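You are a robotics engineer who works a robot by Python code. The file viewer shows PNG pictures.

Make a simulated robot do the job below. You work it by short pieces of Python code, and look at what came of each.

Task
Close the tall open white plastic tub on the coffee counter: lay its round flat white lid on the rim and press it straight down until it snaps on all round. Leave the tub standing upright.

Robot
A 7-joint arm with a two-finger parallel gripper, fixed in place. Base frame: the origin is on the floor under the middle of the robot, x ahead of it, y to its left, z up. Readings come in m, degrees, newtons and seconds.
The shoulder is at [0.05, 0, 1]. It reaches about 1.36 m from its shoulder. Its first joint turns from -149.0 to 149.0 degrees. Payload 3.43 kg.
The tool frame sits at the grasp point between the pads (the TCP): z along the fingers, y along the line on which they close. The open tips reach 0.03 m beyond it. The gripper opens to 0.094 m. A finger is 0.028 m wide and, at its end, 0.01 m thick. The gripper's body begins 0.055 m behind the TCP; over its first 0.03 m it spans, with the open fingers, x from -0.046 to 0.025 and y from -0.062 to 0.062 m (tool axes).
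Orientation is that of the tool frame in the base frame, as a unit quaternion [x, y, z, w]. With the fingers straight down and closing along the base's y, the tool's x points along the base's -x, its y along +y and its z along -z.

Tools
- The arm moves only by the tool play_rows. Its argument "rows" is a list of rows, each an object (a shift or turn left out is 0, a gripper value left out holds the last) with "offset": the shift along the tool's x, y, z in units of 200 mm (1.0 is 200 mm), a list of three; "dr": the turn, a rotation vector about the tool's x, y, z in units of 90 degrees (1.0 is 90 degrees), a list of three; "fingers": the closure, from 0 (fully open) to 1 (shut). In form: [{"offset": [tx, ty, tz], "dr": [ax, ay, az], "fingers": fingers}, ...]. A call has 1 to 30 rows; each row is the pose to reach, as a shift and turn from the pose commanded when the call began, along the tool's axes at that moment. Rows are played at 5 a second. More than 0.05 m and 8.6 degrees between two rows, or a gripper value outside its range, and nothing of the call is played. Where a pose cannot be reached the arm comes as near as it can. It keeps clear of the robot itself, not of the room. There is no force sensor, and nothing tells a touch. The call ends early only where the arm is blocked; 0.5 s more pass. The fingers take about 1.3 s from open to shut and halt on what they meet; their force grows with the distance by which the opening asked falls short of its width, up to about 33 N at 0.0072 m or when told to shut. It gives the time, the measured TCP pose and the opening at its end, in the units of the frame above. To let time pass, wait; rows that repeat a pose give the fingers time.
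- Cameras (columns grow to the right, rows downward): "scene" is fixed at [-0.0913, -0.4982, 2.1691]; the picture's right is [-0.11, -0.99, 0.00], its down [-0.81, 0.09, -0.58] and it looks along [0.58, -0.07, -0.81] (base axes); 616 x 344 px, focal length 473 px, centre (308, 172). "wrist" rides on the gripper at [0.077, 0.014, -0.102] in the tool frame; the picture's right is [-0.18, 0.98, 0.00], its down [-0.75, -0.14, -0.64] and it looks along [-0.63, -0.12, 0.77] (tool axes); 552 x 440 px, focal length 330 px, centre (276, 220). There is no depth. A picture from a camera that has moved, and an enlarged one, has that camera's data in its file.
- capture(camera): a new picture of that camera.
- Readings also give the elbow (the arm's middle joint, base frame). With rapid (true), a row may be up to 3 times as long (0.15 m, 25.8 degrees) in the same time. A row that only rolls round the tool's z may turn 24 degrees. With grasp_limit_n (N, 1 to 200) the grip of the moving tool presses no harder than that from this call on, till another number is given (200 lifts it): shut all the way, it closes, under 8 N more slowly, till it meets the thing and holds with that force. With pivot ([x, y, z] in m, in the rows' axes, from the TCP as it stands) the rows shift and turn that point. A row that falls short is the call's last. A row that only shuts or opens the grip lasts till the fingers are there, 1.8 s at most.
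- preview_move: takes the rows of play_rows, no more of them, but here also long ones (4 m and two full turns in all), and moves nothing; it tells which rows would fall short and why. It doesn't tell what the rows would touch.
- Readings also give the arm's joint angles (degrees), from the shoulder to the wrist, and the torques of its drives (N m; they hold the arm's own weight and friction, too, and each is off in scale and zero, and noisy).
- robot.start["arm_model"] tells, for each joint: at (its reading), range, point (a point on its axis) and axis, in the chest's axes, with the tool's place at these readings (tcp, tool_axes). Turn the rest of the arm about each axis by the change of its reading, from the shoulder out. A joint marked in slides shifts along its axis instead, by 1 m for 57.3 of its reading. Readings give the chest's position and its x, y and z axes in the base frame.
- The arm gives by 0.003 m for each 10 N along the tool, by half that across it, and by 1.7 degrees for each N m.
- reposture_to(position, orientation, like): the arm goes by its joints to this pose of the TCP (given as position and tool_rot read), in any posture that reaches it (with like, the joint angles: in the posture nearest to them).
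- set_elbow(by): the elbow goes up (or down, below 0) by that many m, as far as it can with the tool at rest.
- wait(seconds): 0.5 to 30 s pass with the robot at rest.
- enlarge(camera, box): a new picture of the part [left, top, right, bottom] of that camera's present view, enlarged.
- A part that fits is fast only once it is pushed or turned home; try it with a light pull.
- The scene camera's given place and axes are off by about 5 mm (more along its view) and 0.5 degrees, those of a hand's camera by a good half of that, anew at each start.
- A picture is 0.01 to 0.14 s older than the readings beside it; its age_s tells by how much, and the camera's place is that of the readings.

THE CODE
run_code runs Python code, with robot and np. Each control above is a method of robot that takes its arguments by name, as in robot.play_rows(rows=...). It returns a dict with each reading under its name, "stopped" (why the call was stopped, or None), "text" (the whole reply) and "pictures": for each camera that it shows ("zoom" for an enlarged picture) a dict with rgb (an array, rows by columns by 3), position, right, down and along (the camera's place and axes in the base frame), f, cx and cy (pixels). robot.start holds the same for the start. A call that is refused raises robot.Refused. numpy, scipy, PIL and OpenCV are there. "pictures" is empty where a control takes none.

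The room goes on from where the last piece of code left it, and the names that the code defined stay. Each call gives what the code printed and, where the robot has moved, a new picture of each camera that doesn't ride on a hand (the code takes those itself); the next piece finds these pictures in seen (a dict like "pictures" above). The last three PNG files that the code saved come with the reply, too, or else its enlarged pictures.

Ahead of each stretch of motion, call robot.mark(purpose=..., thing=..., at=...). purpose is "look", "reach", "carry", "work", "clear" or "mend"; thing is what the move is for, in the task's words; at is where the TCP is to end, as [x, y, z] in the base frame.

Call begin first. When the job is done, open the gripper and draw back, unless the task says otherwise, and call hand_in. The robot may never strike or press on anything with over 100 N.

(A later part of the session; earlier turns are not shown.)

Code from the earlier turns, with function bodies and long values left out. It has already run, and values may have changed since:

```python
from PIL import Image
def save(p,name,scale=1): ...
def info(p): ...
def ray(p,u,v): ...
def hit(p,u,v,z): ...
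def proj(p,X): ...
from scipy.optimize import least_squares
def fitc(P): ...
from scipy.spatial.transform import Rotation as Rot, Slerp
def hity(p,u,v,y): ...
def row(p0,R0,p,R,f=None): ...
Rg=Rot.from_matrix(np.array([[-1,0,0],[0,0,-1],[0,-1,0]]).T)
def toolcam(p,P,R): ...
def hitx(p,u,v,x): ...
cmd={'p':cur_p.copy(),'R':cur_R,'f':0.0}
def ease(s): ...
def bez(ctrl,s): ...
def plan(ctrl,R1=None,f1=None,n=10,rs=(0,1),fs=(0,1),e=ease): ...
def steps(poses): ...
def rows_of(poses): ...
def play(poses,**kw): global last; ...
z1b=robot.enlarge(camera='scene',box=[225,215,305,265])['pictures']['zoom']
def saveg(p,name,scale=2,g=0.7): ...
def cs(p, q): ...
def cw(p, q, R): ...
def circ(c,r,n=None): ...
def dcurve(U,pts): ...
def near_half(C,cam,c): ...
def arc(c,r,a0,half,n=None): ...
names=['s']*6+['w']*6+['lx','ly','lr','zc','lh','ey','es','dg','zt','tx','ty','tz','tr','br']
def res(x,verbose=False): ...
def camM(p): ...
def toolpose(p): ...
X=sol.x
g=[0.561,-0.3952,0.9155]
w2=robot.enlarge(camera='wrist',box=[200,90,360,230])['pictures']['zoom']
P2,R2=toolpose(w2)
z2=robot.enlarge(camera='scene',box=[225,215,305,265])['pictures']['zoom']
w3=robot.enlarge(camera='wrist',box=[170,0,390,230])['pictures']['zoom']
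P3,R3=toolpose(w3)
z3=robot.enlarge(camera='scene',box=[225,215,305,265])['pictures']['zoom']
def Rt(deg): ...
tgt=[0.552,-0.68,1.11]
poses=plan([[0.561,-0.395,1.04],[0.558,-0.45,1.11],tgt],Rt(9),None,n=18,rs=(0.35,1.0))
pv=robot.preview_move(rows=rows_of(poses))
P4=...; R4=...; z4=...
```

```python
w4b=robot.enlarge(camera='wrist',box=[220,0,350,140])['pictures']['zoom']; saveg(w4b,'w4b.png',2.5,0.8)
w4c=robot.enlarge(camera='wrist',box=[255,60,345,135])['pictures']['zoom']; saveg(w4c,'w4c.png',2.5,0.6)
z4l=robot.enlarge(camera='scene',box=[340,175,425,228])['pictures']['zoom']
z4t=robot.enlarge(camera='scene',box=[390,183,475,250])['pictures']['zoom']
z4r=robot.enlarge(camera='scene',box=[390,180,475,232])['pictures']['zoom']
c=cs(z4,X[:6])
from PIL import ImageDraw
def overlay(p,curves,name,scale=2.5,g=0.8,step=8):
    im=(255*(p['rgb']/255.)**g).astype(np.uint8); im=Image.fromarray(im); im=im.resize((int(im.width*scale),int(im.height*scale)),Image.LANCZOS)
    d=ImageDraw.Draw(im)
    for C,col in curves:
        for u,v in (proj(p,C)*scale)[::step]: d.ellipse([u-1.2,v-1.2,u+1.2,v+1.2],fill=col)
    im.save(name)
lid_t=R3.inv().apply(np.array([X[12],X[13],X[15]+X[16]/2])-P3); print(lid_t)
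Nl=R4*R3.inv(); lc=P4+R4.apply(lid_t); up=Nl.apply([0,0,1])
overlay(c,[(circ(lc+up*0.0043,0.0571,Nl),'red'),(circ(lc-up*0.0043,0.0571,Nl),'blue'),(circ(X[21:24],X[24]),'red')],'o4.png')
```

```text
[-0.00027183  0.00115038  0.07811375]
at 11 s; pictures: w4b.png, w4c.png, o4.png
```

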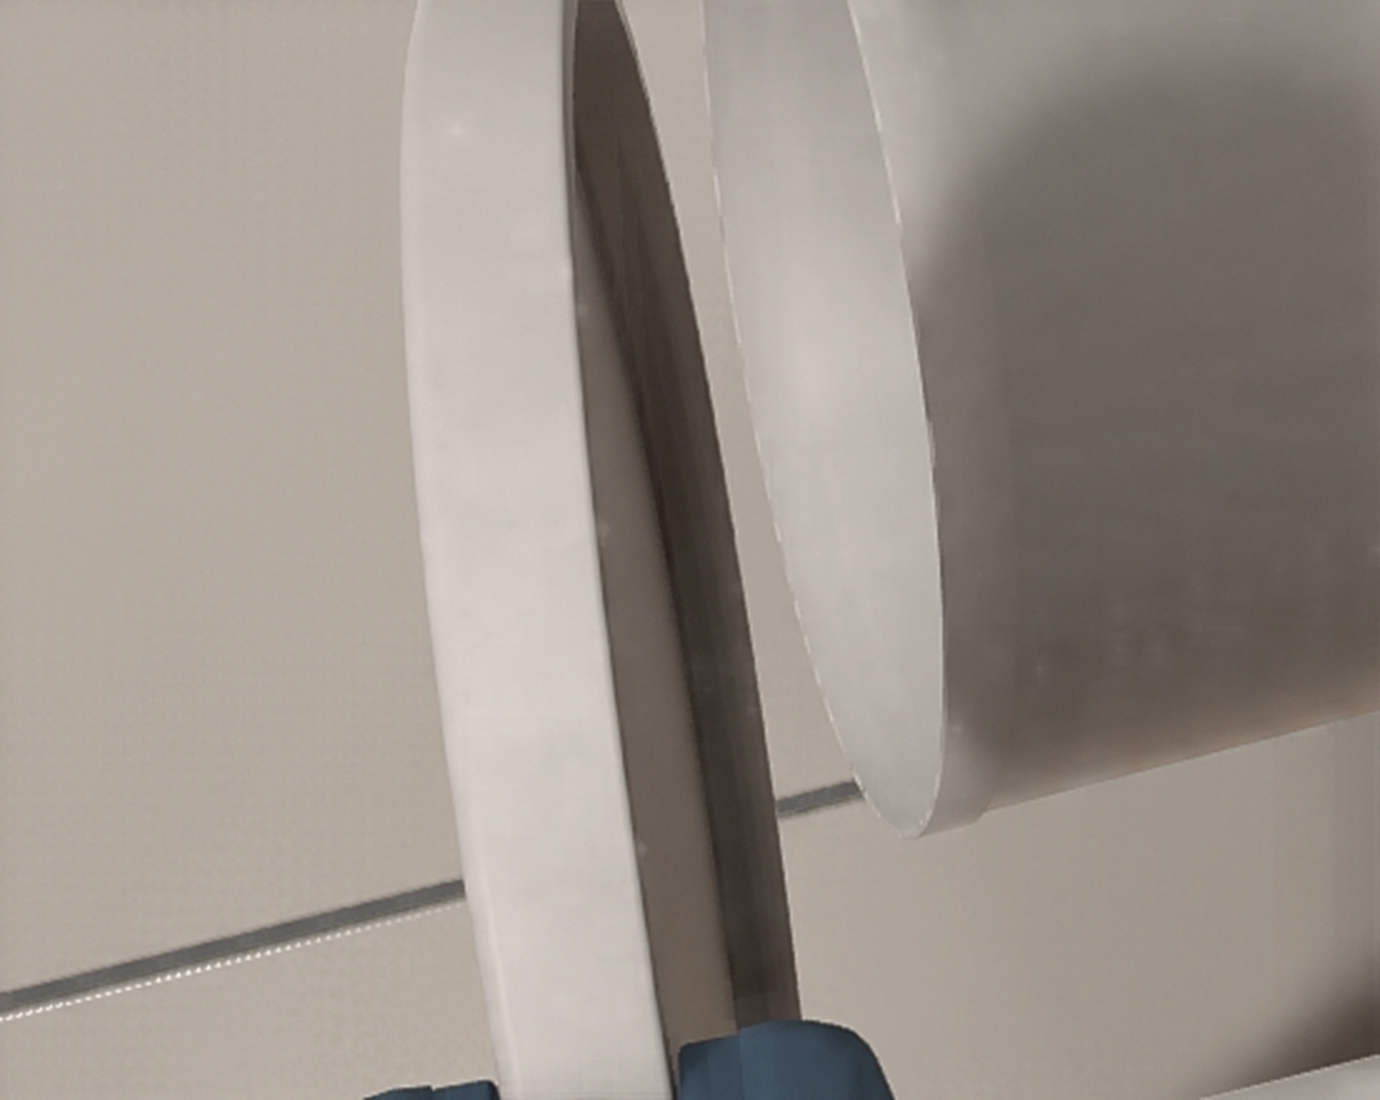

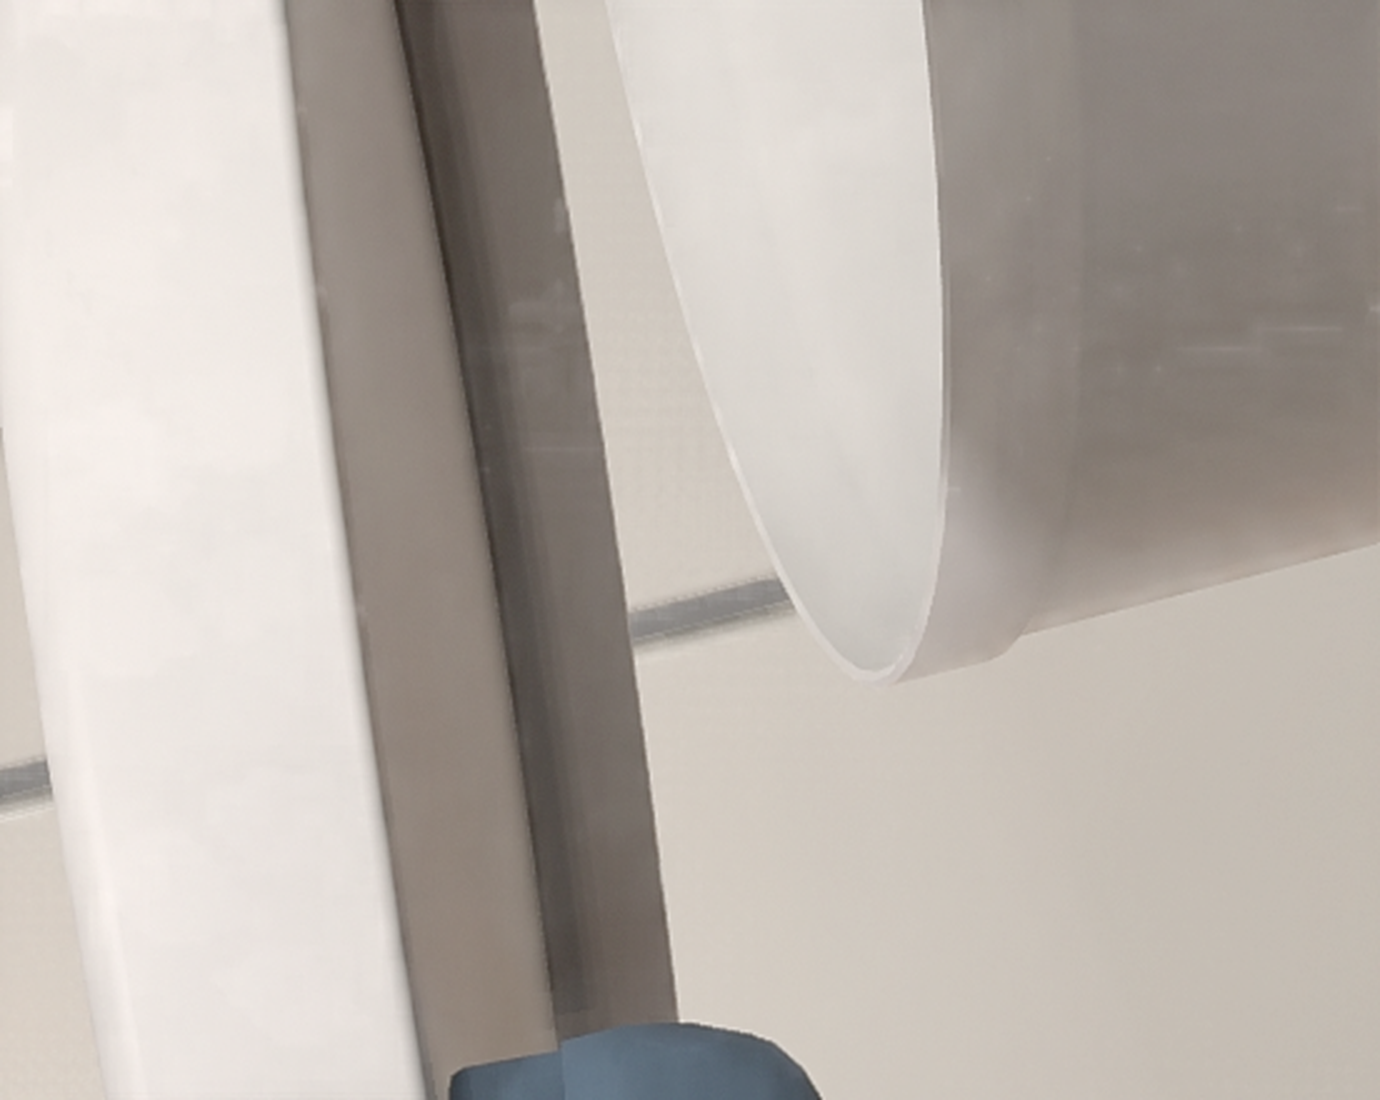

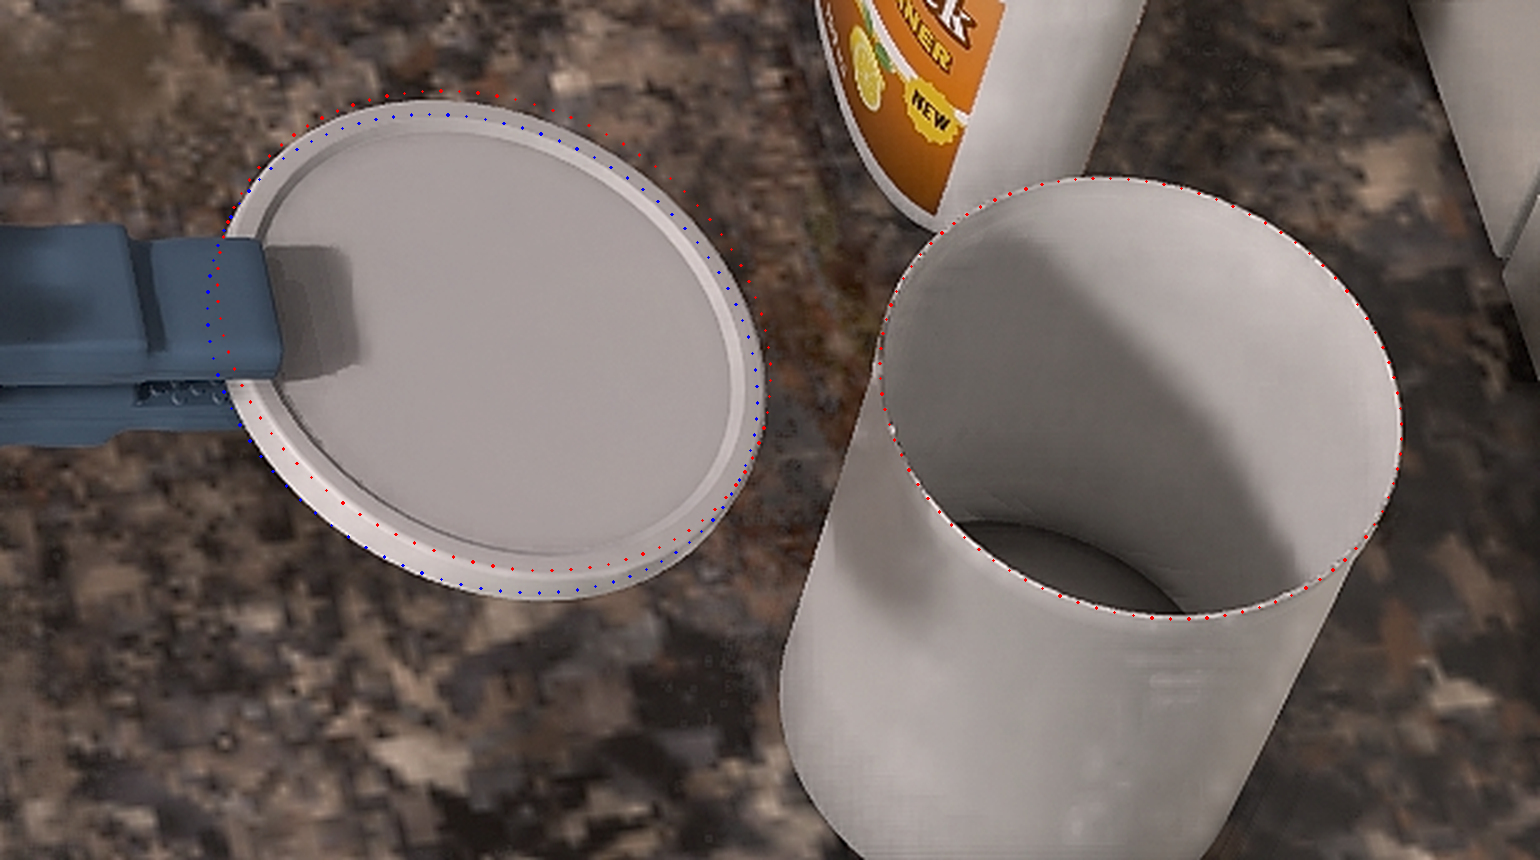

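```python
from scipy.ndimage import map_coordinates, gaussian_filter1d, gaussian_filter
def gray(p): return np.asarray(p['rgb']).astype(float).mean(2)
def edges(p,U,search=6,pol=0,minG=3,ref=None,outer=False):
    # U: ordered 2D curve (pixel coords, centre of pixel (0,0) at 0.5). normal points away from ref
    G=gaussian_filter(gray(p),0.6); T=np.gradient(U,axis=0); T/=np.linalg.norm(T,axis=1)[:,None]; N=np.stack([T[:,1],-T[:,0]],1)
    if ref is not None: N*=np.sign(((U-ref)*N).sum(1))[:,None]
    s=np.arange(-search,search+0.01,0.25); out=[]
    for u,n,t in zip(U,N,T):
        if not(2<u[0]<G.shape[1]-2 and 2<u[1]<G.shape[0]-2): continue
        pr=np.mean([map_coordinates(G,[u[1]+k*t[1]+s*n[1]-0.5,u[0]+k*t[0]+s*n[0]-0.5],order=1,mode='nearest') for k in (-2,-1,0,1,2)],0)
        g=gaussian_filter1d(pr,2,order=1)*4; g=np.abs(g) if pol==0 else g*pol
        i=np.argmax(g)
        if 0<i<len(s)-1 and g[i]>minG: out.append(u+n*s[i])
    return np.array(out)
def lidcurves(c,N,lr,lh,cam,half=1.45):
    up=N.apply([0,0,1]); v=N.inv().apply(np.array(cam['position'])-c); a=np.arctan2(v[1],v[0])
    return dict(nt=arc(c+up*(lh/2-0.0001),lr-0.0005,a,half,N),nb=arc(c-up*lh/2,lr,a,half,N),ft=arc(c+up*(lh/2-0.0004),lr-0.0002,a+np.pi,half,N),fb=arc(c-up*lh/2,lr,a+np.pi,half,N))
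def showpts(p,sets,name,scale=2.5,g=0.8):
    im=(255*(p['rgb']/255.)**g).astype(np.uint8); im=Image.fromarray(im); im=im.resize((int(im.width*scale),int(im.height*scale)),Image.LANCZOS)
    d=ImageDraw.Draw(im)
    for U,col in sets:
        for u,v in np.array(U).reshape(-1,2)*scale: d.ellipse([u-1.6,v-1.6,u+1.6,v+1.6],fill=col)
    im.save(name)
qs,qw=X[:6],X[6:12]
E={}
# lid on the counter (scene)
c=cs(z1b,qs); c0=np.array([X[12],X[13],X[15]+X[16]/2]); L=lidcurves(c0,Rot.identity(),X[14],X[16],c); ref=proj(c,c0)[0]
E['l0_ft']=edges(z1b,proj(c,L['ft'])[::12],4,-1,5,ref); E['l0_nb']=edges(z1b,proj(c,L['nb'])[::12],3,-1,5,ref)
# lid in hand
Nl=Rot.from_rotvec([np.radians(2),0,0])*R4*R3.inv(); lc=P4+R4.apply(lid_t)+[0,0,-0.0018]
c=cs(z4l,qs); L=lidcurves(lc,Nl,X[14],X[16],c); ref=proj(c,lc)[0]
U=proj(c,L['ft'])[::12]; E['l4_ft']=edges(z4l,U[U[:,0]>ref[0]-110],6,-1,5,ref); U=proj(c,L['nb'])[::12]; E['l4_nb']=edges(z4l,U[U[:,1]>ref[1]+30],6,-1,5,ref)
showpts(z4l,[(E['l4_ft'],'red'),(E['l4_nb'],'blue')],'a.png')
c=cs(z4r,qs); ref=proj(c,X[21:24])[0]; a=near_half(None,c,X[21:24])
E['t_far']=edges(z4r,proj(c,arc(X[21:24],X[24],a+np.pi,1.5))[::10],4,-1,8,ref)
E['t_near']=edges(z4r,proj(c,arc(X[21:24],X[24]-0.0008,a,1.2))[::10],4,1,8,ref)
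showpts(z4r,[(E['t_far'],'red'),(E['t_near'],'blue')],'b.png')
c=cw(w4b,qw,R4); L=lidcurves(lc,Nl,X[14],X[16],c)
overlay(c,[(L['nt'],'red'),(L['nb'],'blue'),(L['fb'],'green'),(circ(X[21:24],X[24]),'red')],'c.png',step=4)
```

```text
at 11 s; pictures: a.png, b.png, c.png
```

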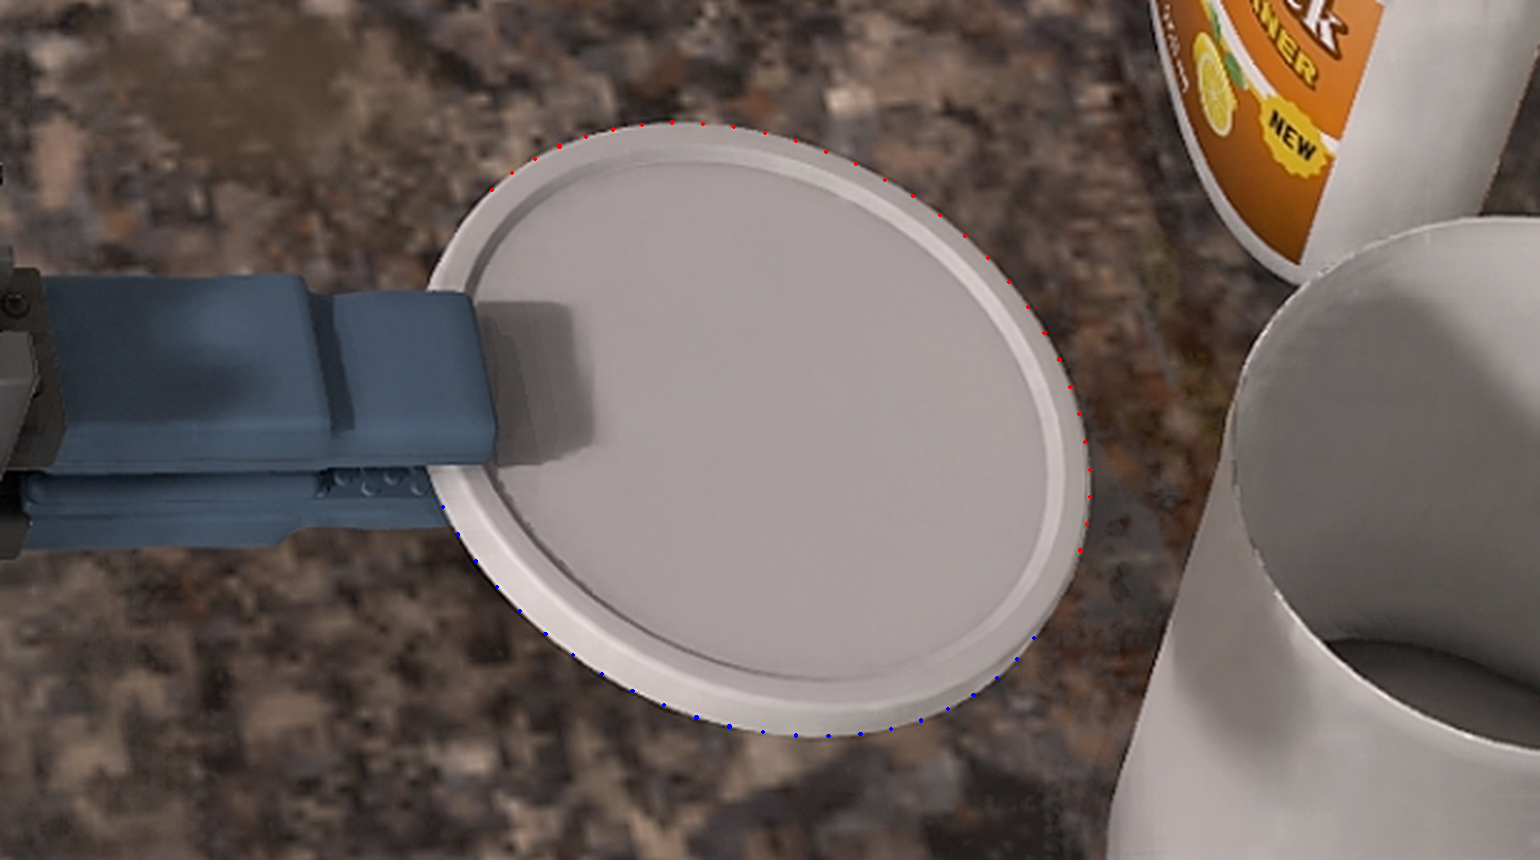

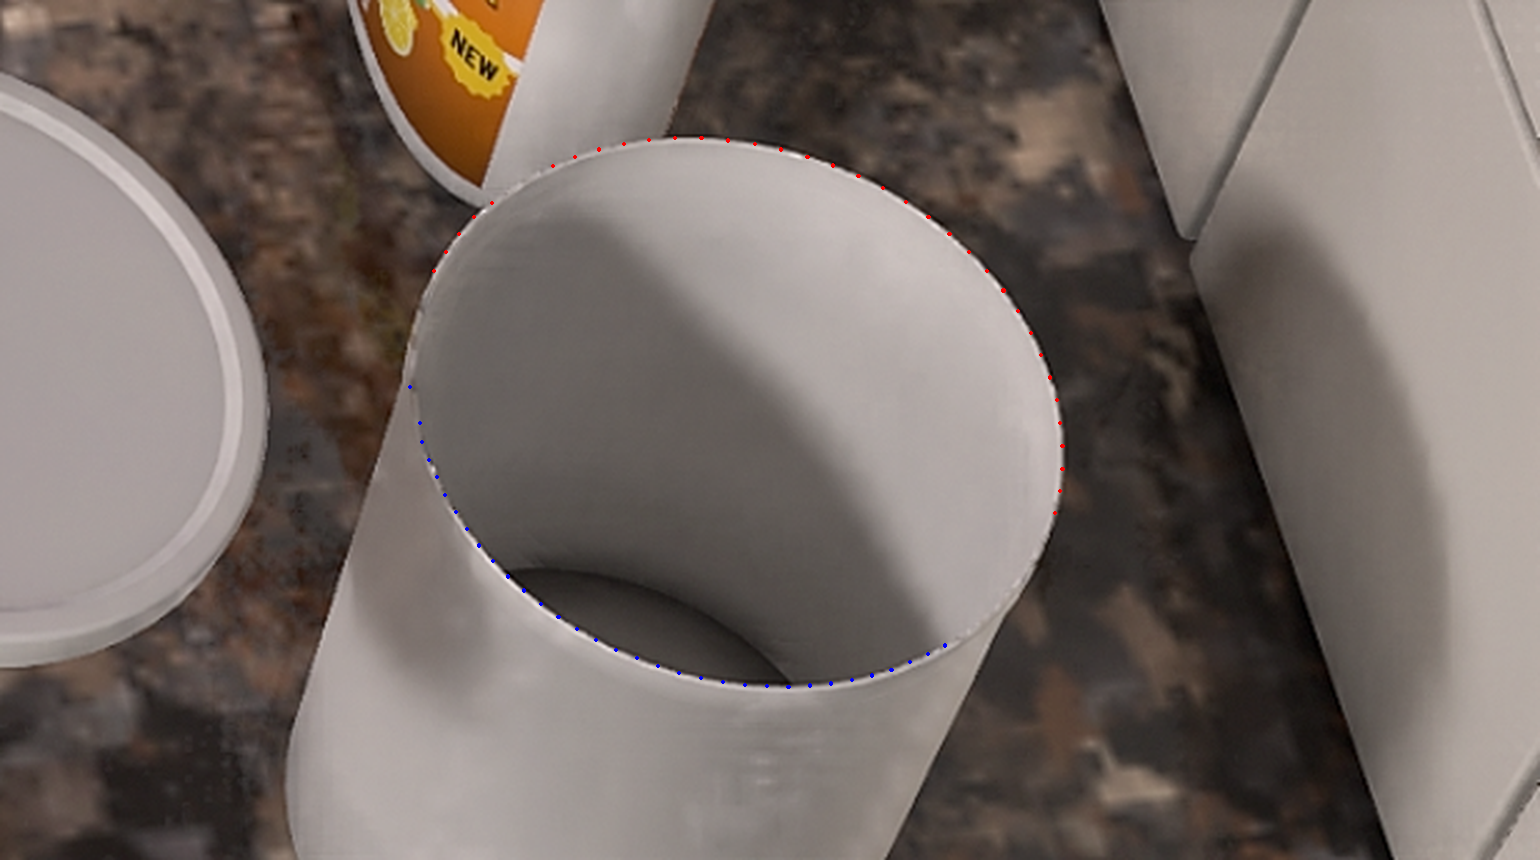

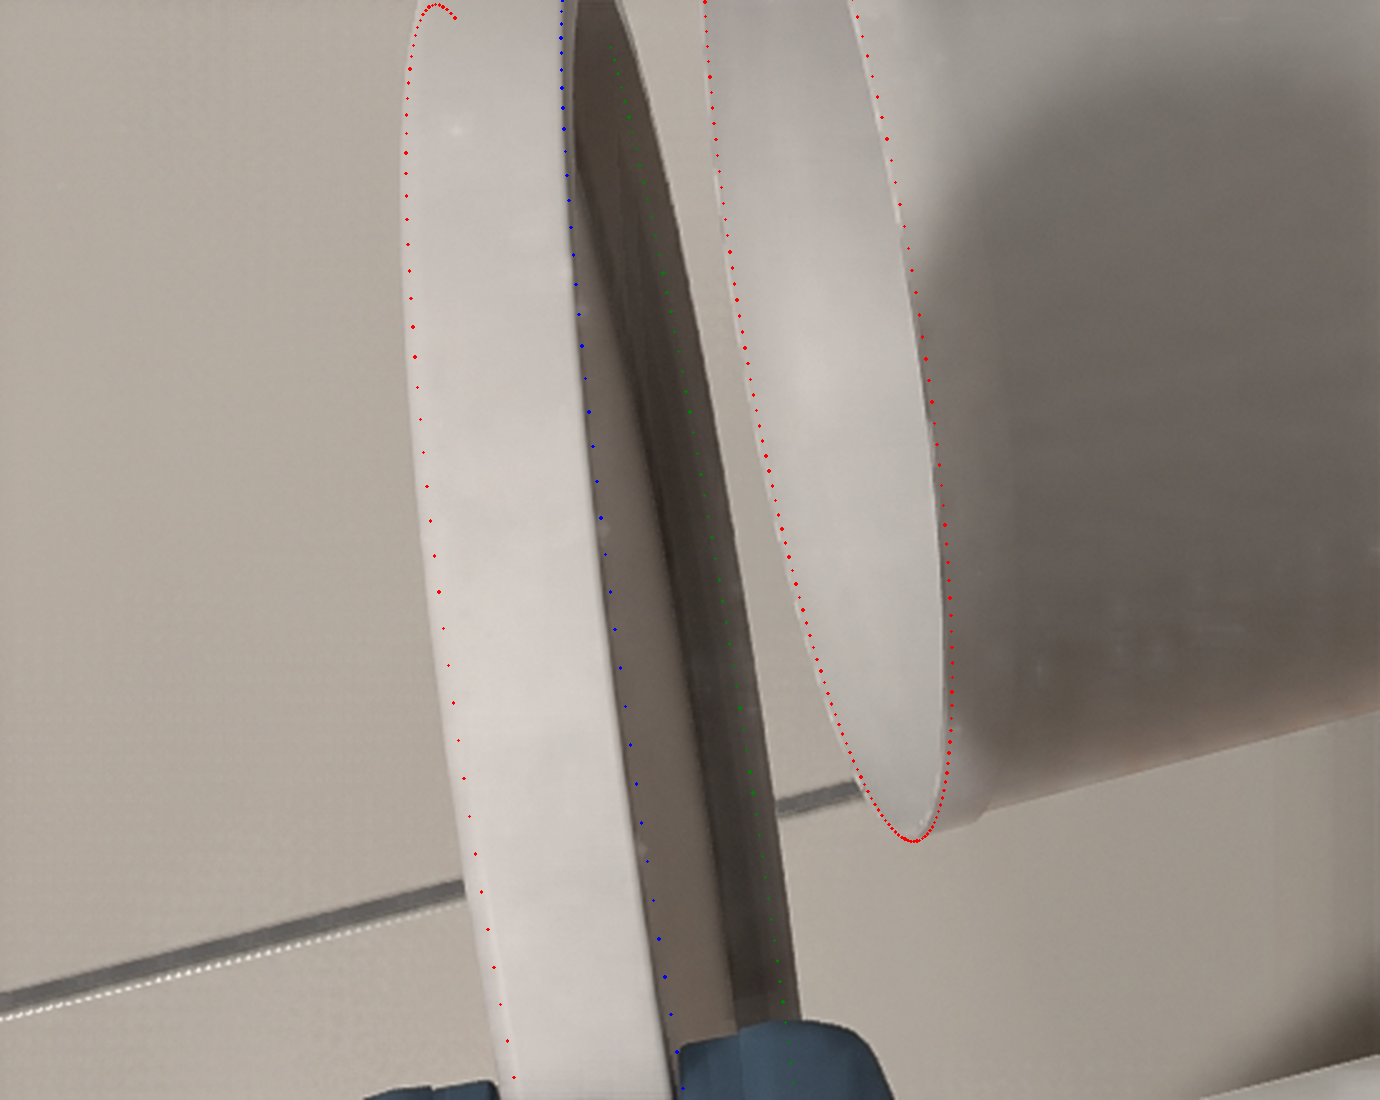

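```python
def inside(U,x0=3,x1=549,y0=3,y1=437): return U[(U[:,0]>x0)&(U[:,0]<x1)&(U[:,1]>y0)&(U[:,1]<y1)]
c=cw(w4b,qw,R4); L=lidcurves(lc,Nl,X[14],X[16],c,1.25)
left=np.array([-1000,220]); 
E['w4_nt']=edges(w4b,inside(proj(c,L['nt'])[::6],y0=30),9,1,2,left)
E['w4_nb']=edges(w4b,inside(proj(c,L['nb'])[::6],y0=110),6,-1,5,left)
E['w4_fb']=edges(w4b,inside(proj(c,L['fb'])[::6],y1=400),12,1,5,left)
a=near_half(None,c,X[21:24])
E['w4_tn']=edges(w4b,inside(proj(c,arc(X[21:24],X[24],a,1.3))[::6],y0=130),5,-1,4,left)
E['w4_tf']=edges(w4b,inside(proj(c,arc(X[21:24],X[24],a+np.pi,1.5))[::6],y0=190),5,1,1.5,left)
showpts(w4b,[(E[k],'red') for k in E if k.startswith('w4')],'c.png')
def lidpose(x): 
    return x[26:29], Rot.from_rotvec([x[29],x[30],0])
def res2(x,verbose=False):
    base=res(x[:26])
    qs,qw=x[:6],x[6:12]; lx,ly,lr,zc,lh=x[12:17]; T=x[21:24]; tr=x[24]
    lc,Nl=lidpose(x); dq=x[31:37]; tw=x[37]
    o={'pose':np.r_[dq[:3]/0.0005,dq[3:]/np.radians(0.1),(tw-0.0009)/0.0002]}
    c=cs(z1b,qs); L=lidcurves(np.array([lx,ly,zc+lh/2]),Rot.identity(),lr,lh,c,1.6)
    o['l0ft']=dcurve(proj(c,L['ft']),E['l0_ft'])/0.7; o['l0nb']=dcurve(proj(c,L['nb']),E['l0_nb'])/0.7
    c=cs(z4l,qs); L=lidcurves(lc,Nl,lr,lh,c,1.6)
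    o['l4ft']=dcurve(proj(c,L['ft']),E['l4_ft'])/0.7; o['l4nb']=dcurve(proj(c,L['nb']),E['l4_nb'])/0.7
    c=cs(z4r,qs); o['tf']=dcurve(proj(c,circ(T,tr)),E['t_far'])/0.7; o['tn']=dcurve(proj(c,circ(T,tr-tw)),E['t_near'])/0.7
    c=cw(w4b,qw+dq,R4); L=lidcurves(lc,Nl,lr,lh,c,1.4)
    for k in ['nt','nb','fb']: o['w'+k]=dcurve(proj(c,L[k]),E['w4_'+k])/1.0
    a=near_half(None,c,T)
    o['wtn']=dcurve(proj(c,arc(T,tr,a,1.45)),E['w4_tn'])/1.0; o['wtf']=dcurve(proj(c,arc(T,tr,a+np.pi,1.7)),E['w4_tf'])/1.0
    o['wtside']=np.array([2.5*proj(cw(w4c,qw+dq,R4),circ(T,tr))[:,1].max()-685])/2
    # lid keeps its place in the fingers
    nearpt=R4.inv().apply(lc+Nl.apply([0,lr,0])-P4); near3=R3.inv().apply(np.array([lx,ly+lr,zc+lh/2])-P3)
    o['hold']=(nearpt-near3)/np.array([0.0007,0.001,0.0007])
    if verbose:
        for k,v in o.items(): print(k,len(v),'mean',v.mean().round(2),'rms',np.sqrt((v**2).mean()).round(2))
    return np.r_[base*0.7,np.concatenate(list(o.values()))]
y0=np.r_[X,lc,np.radians(11),0,np.zeros(6),0.0009]
sol=least_squares(res2,y0,x_scale=0.001,loss='soft_l1'); Y=sol.x; res2(Y,True)
sd=np.sqrt(np.diag(np.linalg.inv(sol.jac.T@sol.jac)))
for n,v,e in zip(names+['cx','cy','cz','rx','ry']+['d']*6+['tw'],Y,sd): print(n,round(v,4),round(e,4))
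lc4,Nl4=lidpose(Y); print('tilt',np.degrees(Y[29:31]),'lid in tool',R4.inv().apply(lc4-P4),'tub-lid',Y[21:24]-lc4)
```

```text
pose 7 mean -0.39 rms 0.62
l0ft 31 mean 0.02 rms 0.27
l0nb 30 mean -0.29 rms 0.99
l4ft 30 mean 0.04 rms 0.3
l4nb 23 mean 0.04 rms 0.29
tf 35 mean 0.01 rms 0.22
tn 33 mean 0.06 rms 0.42
wnt 25 mean 0.01 rms 0.33
wnb 18 mean 0.02 rms 0.13
wfb 34 mean 0.01 rms 0.17
wtn 31 mean 0.1 rms 0.62
wtf 22 mean 0.06 rms 0.17
wtside 1 mean 1.86 rms 1.86
hold 3 mean 0.33 rms 0.78
s -0.0031 0.0029
s 0.0043 0.0028
s -0.0042 0.0031
s 0.0018 0.0016
s -0.0017 0.002
s 0.007 0.0023
w -0.0035 0.0006
w -0.0005 0.0003
w 0.0042 0.0012
w 0.0003 0.0016
w 0.0012 0.0024
w 0.0063 0.0022
lx 0.5603 0.0005
ly -0.4749 0.0008
lr 0.0571 0.0001
zc 0.9104 0.0003
lh 0.0087 0.0001
ey -0.4271 0.0009
es -0.0008 0.0024
dg 0.0008 0.0003
zt 0.0304 0.0009
tx 0.5509 0.0011
ty -0.8993 0.0014
tz 1.0531 0.0006
tr 0.0539 0.0002
br 0.0519 0.0005
cx 0.5522 0.0008
cy -0.7573 0.0011
cz 1.0942 0.0005
rx 0.2132 0.0018
ry -0.0021 0.0021
d -0.0003 0.0006
d 0.0002 0.0005
d -0.0001 0.0005
d -0.002 0.0015
d -0.0007 0.0016
d 0.0003 0.0016
tw 0.0008 0.0002
tilt [12.21540652 -0.12073874] lid in tool [0.00055812 0.00390176 0.07865927] tub-lid [-0.00123459 -0.14202661 -0.04118769]
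at 11 s; pictures: c.png
```

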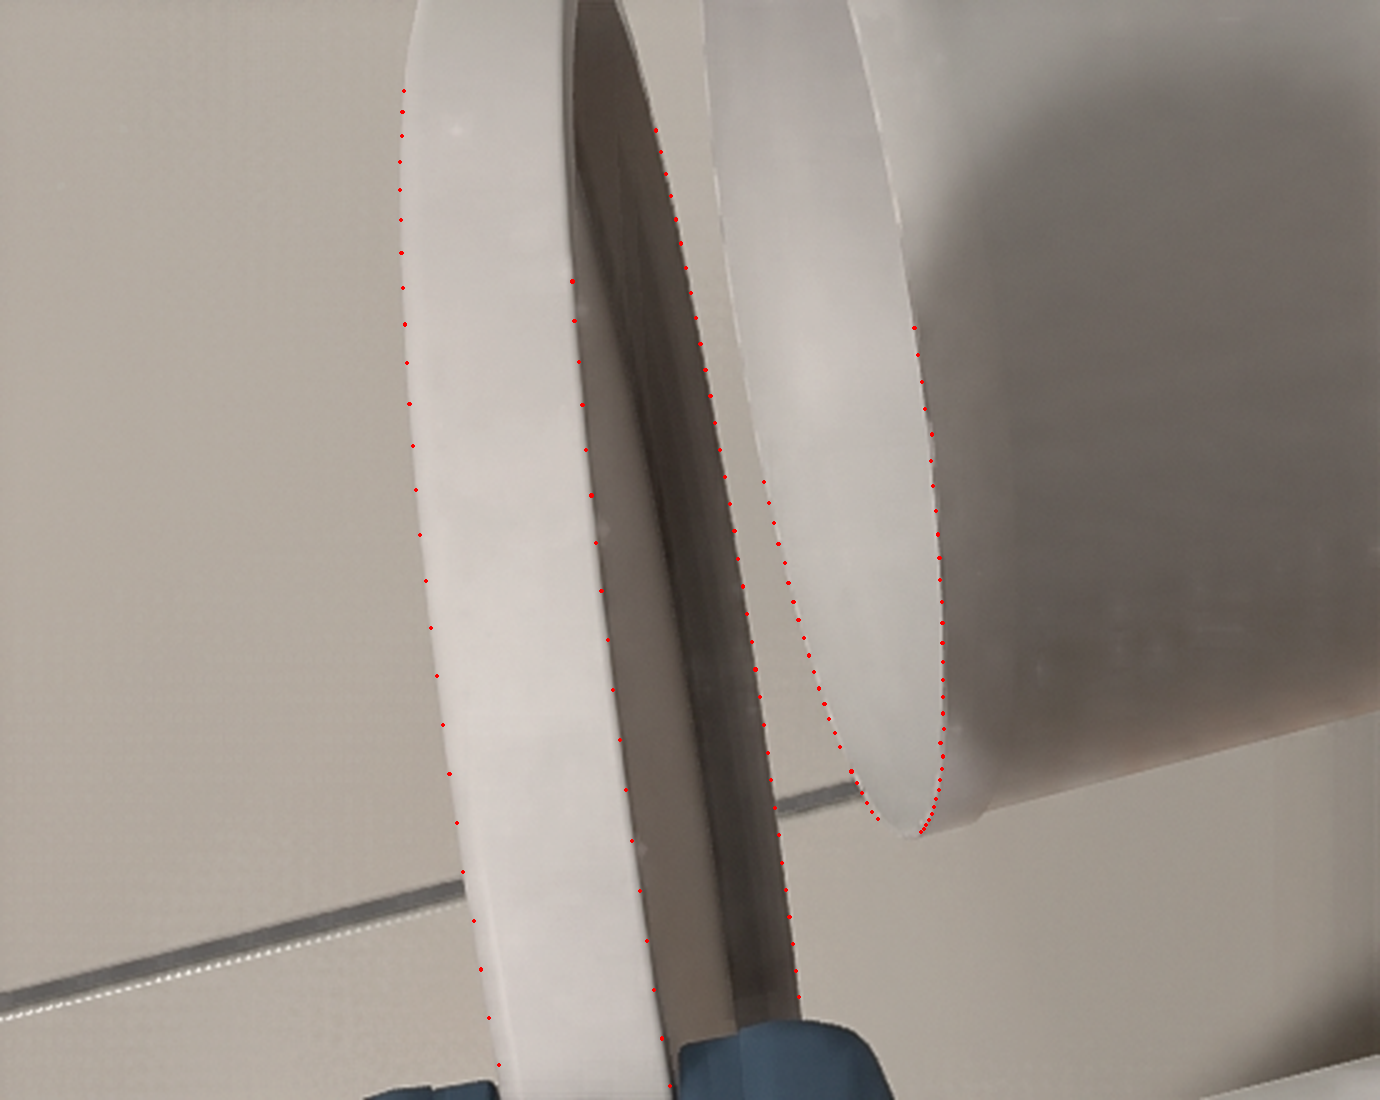

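```python
T=Y[21:24].copy(); lid_in=R4.inv().apply(lc4-P4)
Rh=Rot.from_rotvec(np.radians([0,0.1,-0.2]))*Rt(6)
lc_h=T+[0,-0.0025,0.010+0.013]
tgt=lc_h-Rh.apply(lid_in); print(tgt)
poses=plan([[tgt[0],-0.80,1.105],tgt],Rh,None,n=10)
print(steps(poses))
robot.mark(purpose='carry',thing='lid',at=tgt.round(4).tolist())
r=play(poses)
w5=robot.enlarge(camera='wrist',box=[220,0,350,140])['pictures']['zoom']
P5,R5=toolpose(w5); print(P5,np.degrees((R5*cmd['R'].inv()).as_rotvec()))
z5=robot.enlarge(camera='scene',box=[385,178,470,231])['pictures']['zoom']
def fitlid(z,w,P,R,lc,Nl,T,tag='',lim=(30,110,400),smask=None):
    qs,qw=Y[:6],Y[6:12]+Y[31:37]; lr,lh=Y[14],Y[16]
    for it in range(2):
        e={}
        c=cs(z,qs); L=lidcurves(lc,Nl,lr,lh,c); ref=proj(c,lc)[0]
        U=proj(c,L['ft'])[::10]; e['sft']=edges(z,U[U[:,0]>ref[0]-40],6 if it==0 else 3,-1,5,ref)
        U=proj(c,L['nb'])[::10]; e['snb']=edges(z,U[U[:,1]>ref[1]+30],6 if it==0 else 3,-1,3,ref)
        cc=cw(w,qw,R); L=lidcurves(lc,Nl,lr,lh,cc,1.25)
        e['nt']=edges(w,inside(proj(cc,L['nt'])[::6],y0=lim[0]),9 if it==0 else 4,1,2,left)
        e['nb']=edges(w,inside(proj(cc,L['nb'])[::6],y0=lim[1]),9 if it==0 else 4,-1,4,left)
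        e['fb']=edges(w,inside(proj(cc,L['fb'])[::6],y1=lim[2]),12 if it==0 else 4,1,4,left)
        def f(x):
            N=Rot.from_rotvec([x[3],x[4],0]); A=lidcurves(x[:3],N,lr,lh,c,1.6); B=lidcurves(x[:3],N,lr,lh,cc,1.4); o=[]
            for k,cam,C in [('sft',c,A['ft']),('snb',c,A['nb']),('nt',cc,B['nt']),('nb',cc,B['nb']),('fb',cc,B['fb'])]:
                if len(e[k]): o.append(dcurve(proj(cam,C),e[k]))
            return np.concatenate(o)
        s=least_squares(f,np.r_[lc,Nl.as_rotvec()[:2]],x_scale=0.001,loss='cauchy',f_scale=0.7); lc=s.x[:3]; Nl=Rot.from_rotvec([s.x[3],s.x[4],0])
    print(tag,'lid',lc.round(4),'tilt',np.degrees(s.x[3:]).round(2),'lid-tub mm',((lc-T)*1000).round(1),'med res',np.median(np.abs(s.fun)).round(2),{k:len(v) for k,v in e.items()})
    A=lidcurves(lc,Nl,lr,lh,c); B=lidcurves(lc,Nl,lr,lh,cc)
    overlay(c,[(A['ft'],'red'),(A['nb'],'blue'),(circ(T,Y[24]),'yellow')],'a.png')
    overlay(cc,[(B['nt'],'red'),(B['nb'],'blue'),(B['fb'],'green'),(circ(T,Y[24]),'yellow')],'b.png',step=6)
    return lc,Nl
lc5,Nl5=fitlid(z5,w5,P5,R5,P5+R5.apply(lid_in),Rot.from_rotvec([np.radians(9.5),0,0]),T)
```

```text
[ 0.55178487 -0.82401319  1.0881554 ]
(np.float64(0.025327623847676686), np.float64(0.4452313441074837))
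t: 13.2
position: [0.5528, -0.8252, 1.0875]
tool_rot: [0.0, 0.745, -0.667, -0.002]
grip_width: 0.0087
joint angles: [51.2, 97.8, 7.9, 9.9, -71.2, -41.3, -19.6]
joint torques: [3.02, 16.69, 1.39, 0.04, -0.43, 0.41, -0.5]
elbow: [0.489, -0.5469, 1.0968]
joints allow a turn about the tool's z of: [190.0, -150.0]
chest position: [0.0, 0.0, 0.9996]
chest axes: [[1.0, 0.0, 0.0], [0.0, 1.0, 0.0], [0.0, 0.0, 1.0]]
stopped None cmd [ 0.5518 -0.824   1.0882] err mm [ 1.  -1.2 -0.7] rot err [0.32 0.07 0.05]
[ 0.55101202 -0.82549629  1.08758802] [ 0.3495563   0.23154667 -0.08026789]
 lid [ 0.5509 -0.9019  1.0752] tilt [9.7  0.18] lid-tub mm [-0.  -2.5 22.1] med res 0.24 {'sft': 29, 'snb': 26, 'nt': 25, 'nb': 18, 'fb': 33}
at 13 s; pictures: scene, a.png, b.png
```

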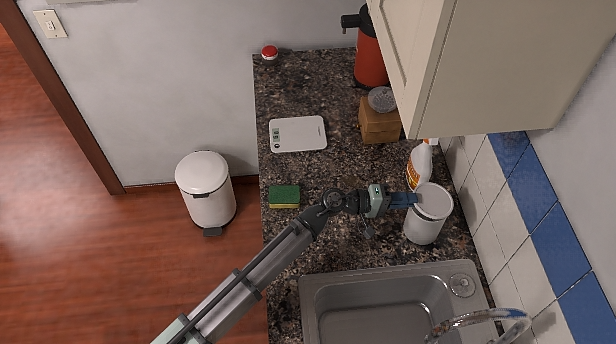

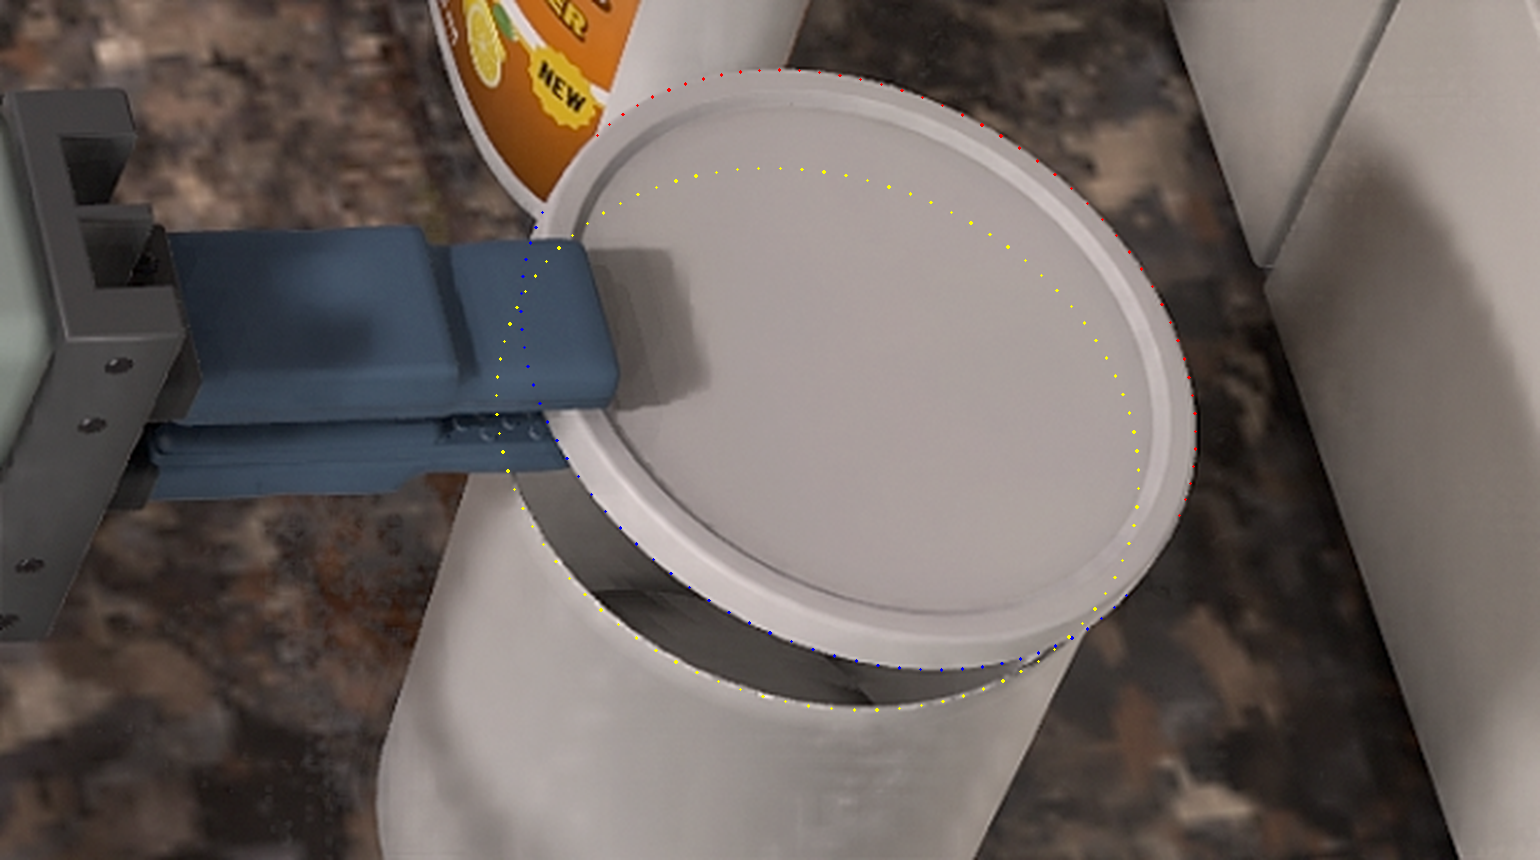

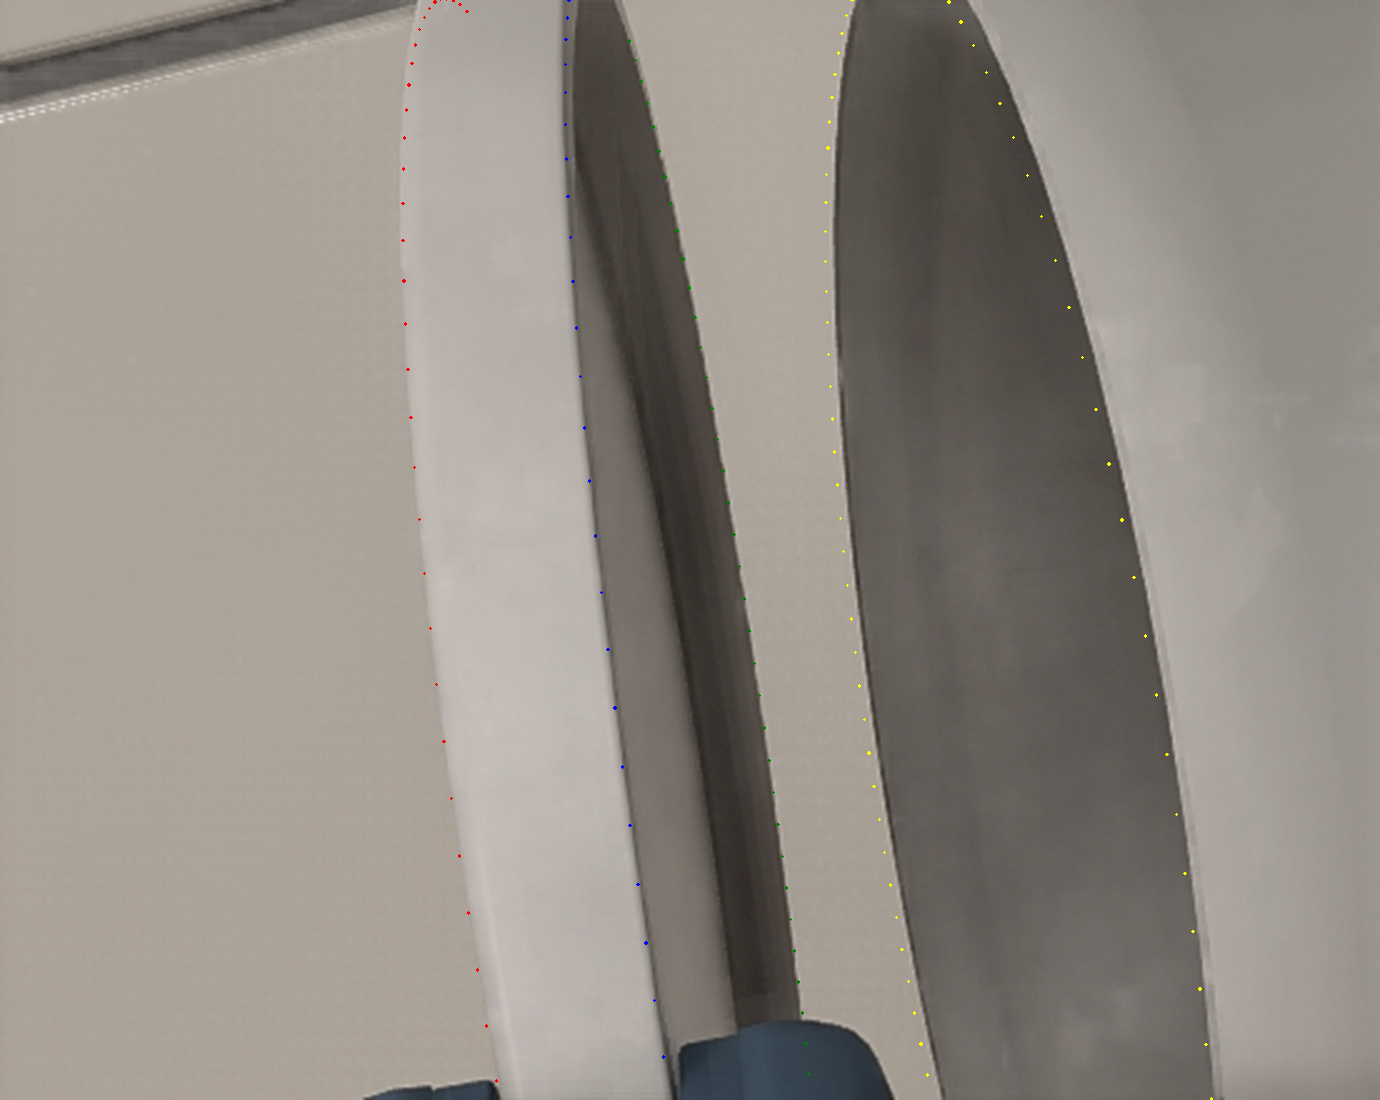

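```python
qs,qw=Y[:6],Y[6:12]; lr,lh,tr,tw=Y[14],Y[16],Y[24],Y[37]
c=cs(z5,qs); cc=cw(w5,qw,R5); e={}
L=lidcurves(lc5,Nl5,lr,lh,c); ref=proj(c,lc5)[0]
U=proj(c,L['ft'])[::10]; e['sft']=edges(z5,U[U[:,0]>ref[0]-40],3,-1,5,ref)
U=proj(c,L['nb'])[::10]; e['snb']=edges(z5,U[(U[:,1]>ref[1]+50)&(U[:,0]<ref[0]+50)],3,-1,3,ref)
a=near_half(None,cc,T)
e['tn']=edges(w5,inside(proj(cc,arc(T,tr-tw,a,1.3))[::6],y0=20),10,1,4,left)
e['tf']=edges(w5,inside(proj(cc,arc(T,tr-tw,a+np.pi,1.3))[::6],y0=20),10,-1,4,left)
print({k:len(v) for k,v in e.items()})
rel_p=R4.inv().apply(lc4-P4); rel_N=R4.inv()*Nl4   # lid is unchanged in the wrist picture
def f(x):
    dq=x[:6]; cc=cw(w5,qw+Y[31:37]+dq,R5)
    # lid rides rigidly with the camera
    c4=cw(w4b,qw+Y[31:37],R4); M=camM(cc)*camM(c4).inv()
    lc=cc['position']+M.apply(lc4-c4['position']); N=M*Nl4
    A=lidcurves(lc,N,lr,lh,c,1.6); f.lc,f.N=lc,N
    return np.r_[dq[:3]/0.001,dq[3:]/np.radians(0.2),dcurve(proj(c,A['ft']),e['sft'])/.7,dcurve(proj(c,A['nb']),e['snb'])/.7,dcurve(proj(cc,arc(T,tr-tw,a,1.45)),e['tn']),dcurve(proj(cc,arc(T,tr-tw,a+np.pi,1.45)),e['tf'])]
s=least_squares(f,np.zeros(6),x_scale=0.001,loss='soft_l1'); f(s.x); print(s.x.round(4),np.sqrt((s.fun**2).mean()),'lid-tub',((f.lc-T)*1000).round(2),np.degrees(f.N.as_rotvec()).round(2))
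lc5b=f.lc
```

```text
{'sft': 29, 'snb': 16, 'tn': 26, 'tf': 38}
[-0.0007 -0.0008 -0.0018  0.0001 -0.0002 -0.0021] 0.41496292337742824 lid-tub [-0.19 -2.2  22.8 ] [ 9.66  0.36 -0.55]
at 13 s; pictures: none, as the robot has not moved
```

```python
tgt=cmd['p']+[0.0001,-0.0002,-0.0125]
robot.mark(purpose='carry',thing='lid',at=tgt.round(4).tolist())
r=play(plan([tgt],None,None,n=5))
w6=robot.enlarge(camera='wrist',box=[220,0,350,140])['pictures']['zoom']
w6f=robot.enlarge(camera='wrist',box=[200,0,400,220])['pictures']['zoom']; saveg(w6f,'c.png',2.5,0.8)
P6,R6=toolpose(w6); print(P6,np.degrees((R6*cmd['R'].inv()).as_rotvec()))
z6=robot.enlarge(camera='scene',box=[385,178,470,231])['pictures']['zoom']
lc6,Nl6=fitlid(z6,w6,P6,R6,lc5b+[0,0,-0.0125],Nl5,T)
```

```text
t: 14.4
position: [0.552, -0.8257, 1.0749]
tool_rot: [0.0, 0.745, -0.667, -0.002]
grip_width: 0.0087
joint angles: [51.3, 96.9, 7.8, 9.9, -72.1, -41.0, -18.4]
joint torques: [3.63, 16.18, 2.01, -0.67, -0.36, 0.48, -0.38]
elbow: [0.4905, -0.5481, 1.0841]
joints allow a turn about the tool's z of: [190.0, -150.0]
chest position: [0.0, 0.0, 0.9996]
chest axes: [[1.0, 0.0, 0.0], [0.0, 1.0, 0.0], [0.0, 0.0, 1.0]]
stopped None cmd [ 0.5519 -0.8242  1.0757] err mm [ 0.1 -1.5 -0.8] rot err [0.32 0.07 0.05]
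[ 0.5503898  -0.82439172  1.07530315] [0.32516742 0.32775903 0.0716326 ]
 lid [ 0.5509 -0.9024  1.0636] tilt [8.86 0.16] lid-tub mm [ 0.  -3.1 10.5] med res 0.44 {'sft': 28, 'snb': 23, 'nt': 25, 'nb': 18, 'fb': 25}
at 14 s; pictures: scene, c.png, a.png, b.png
```

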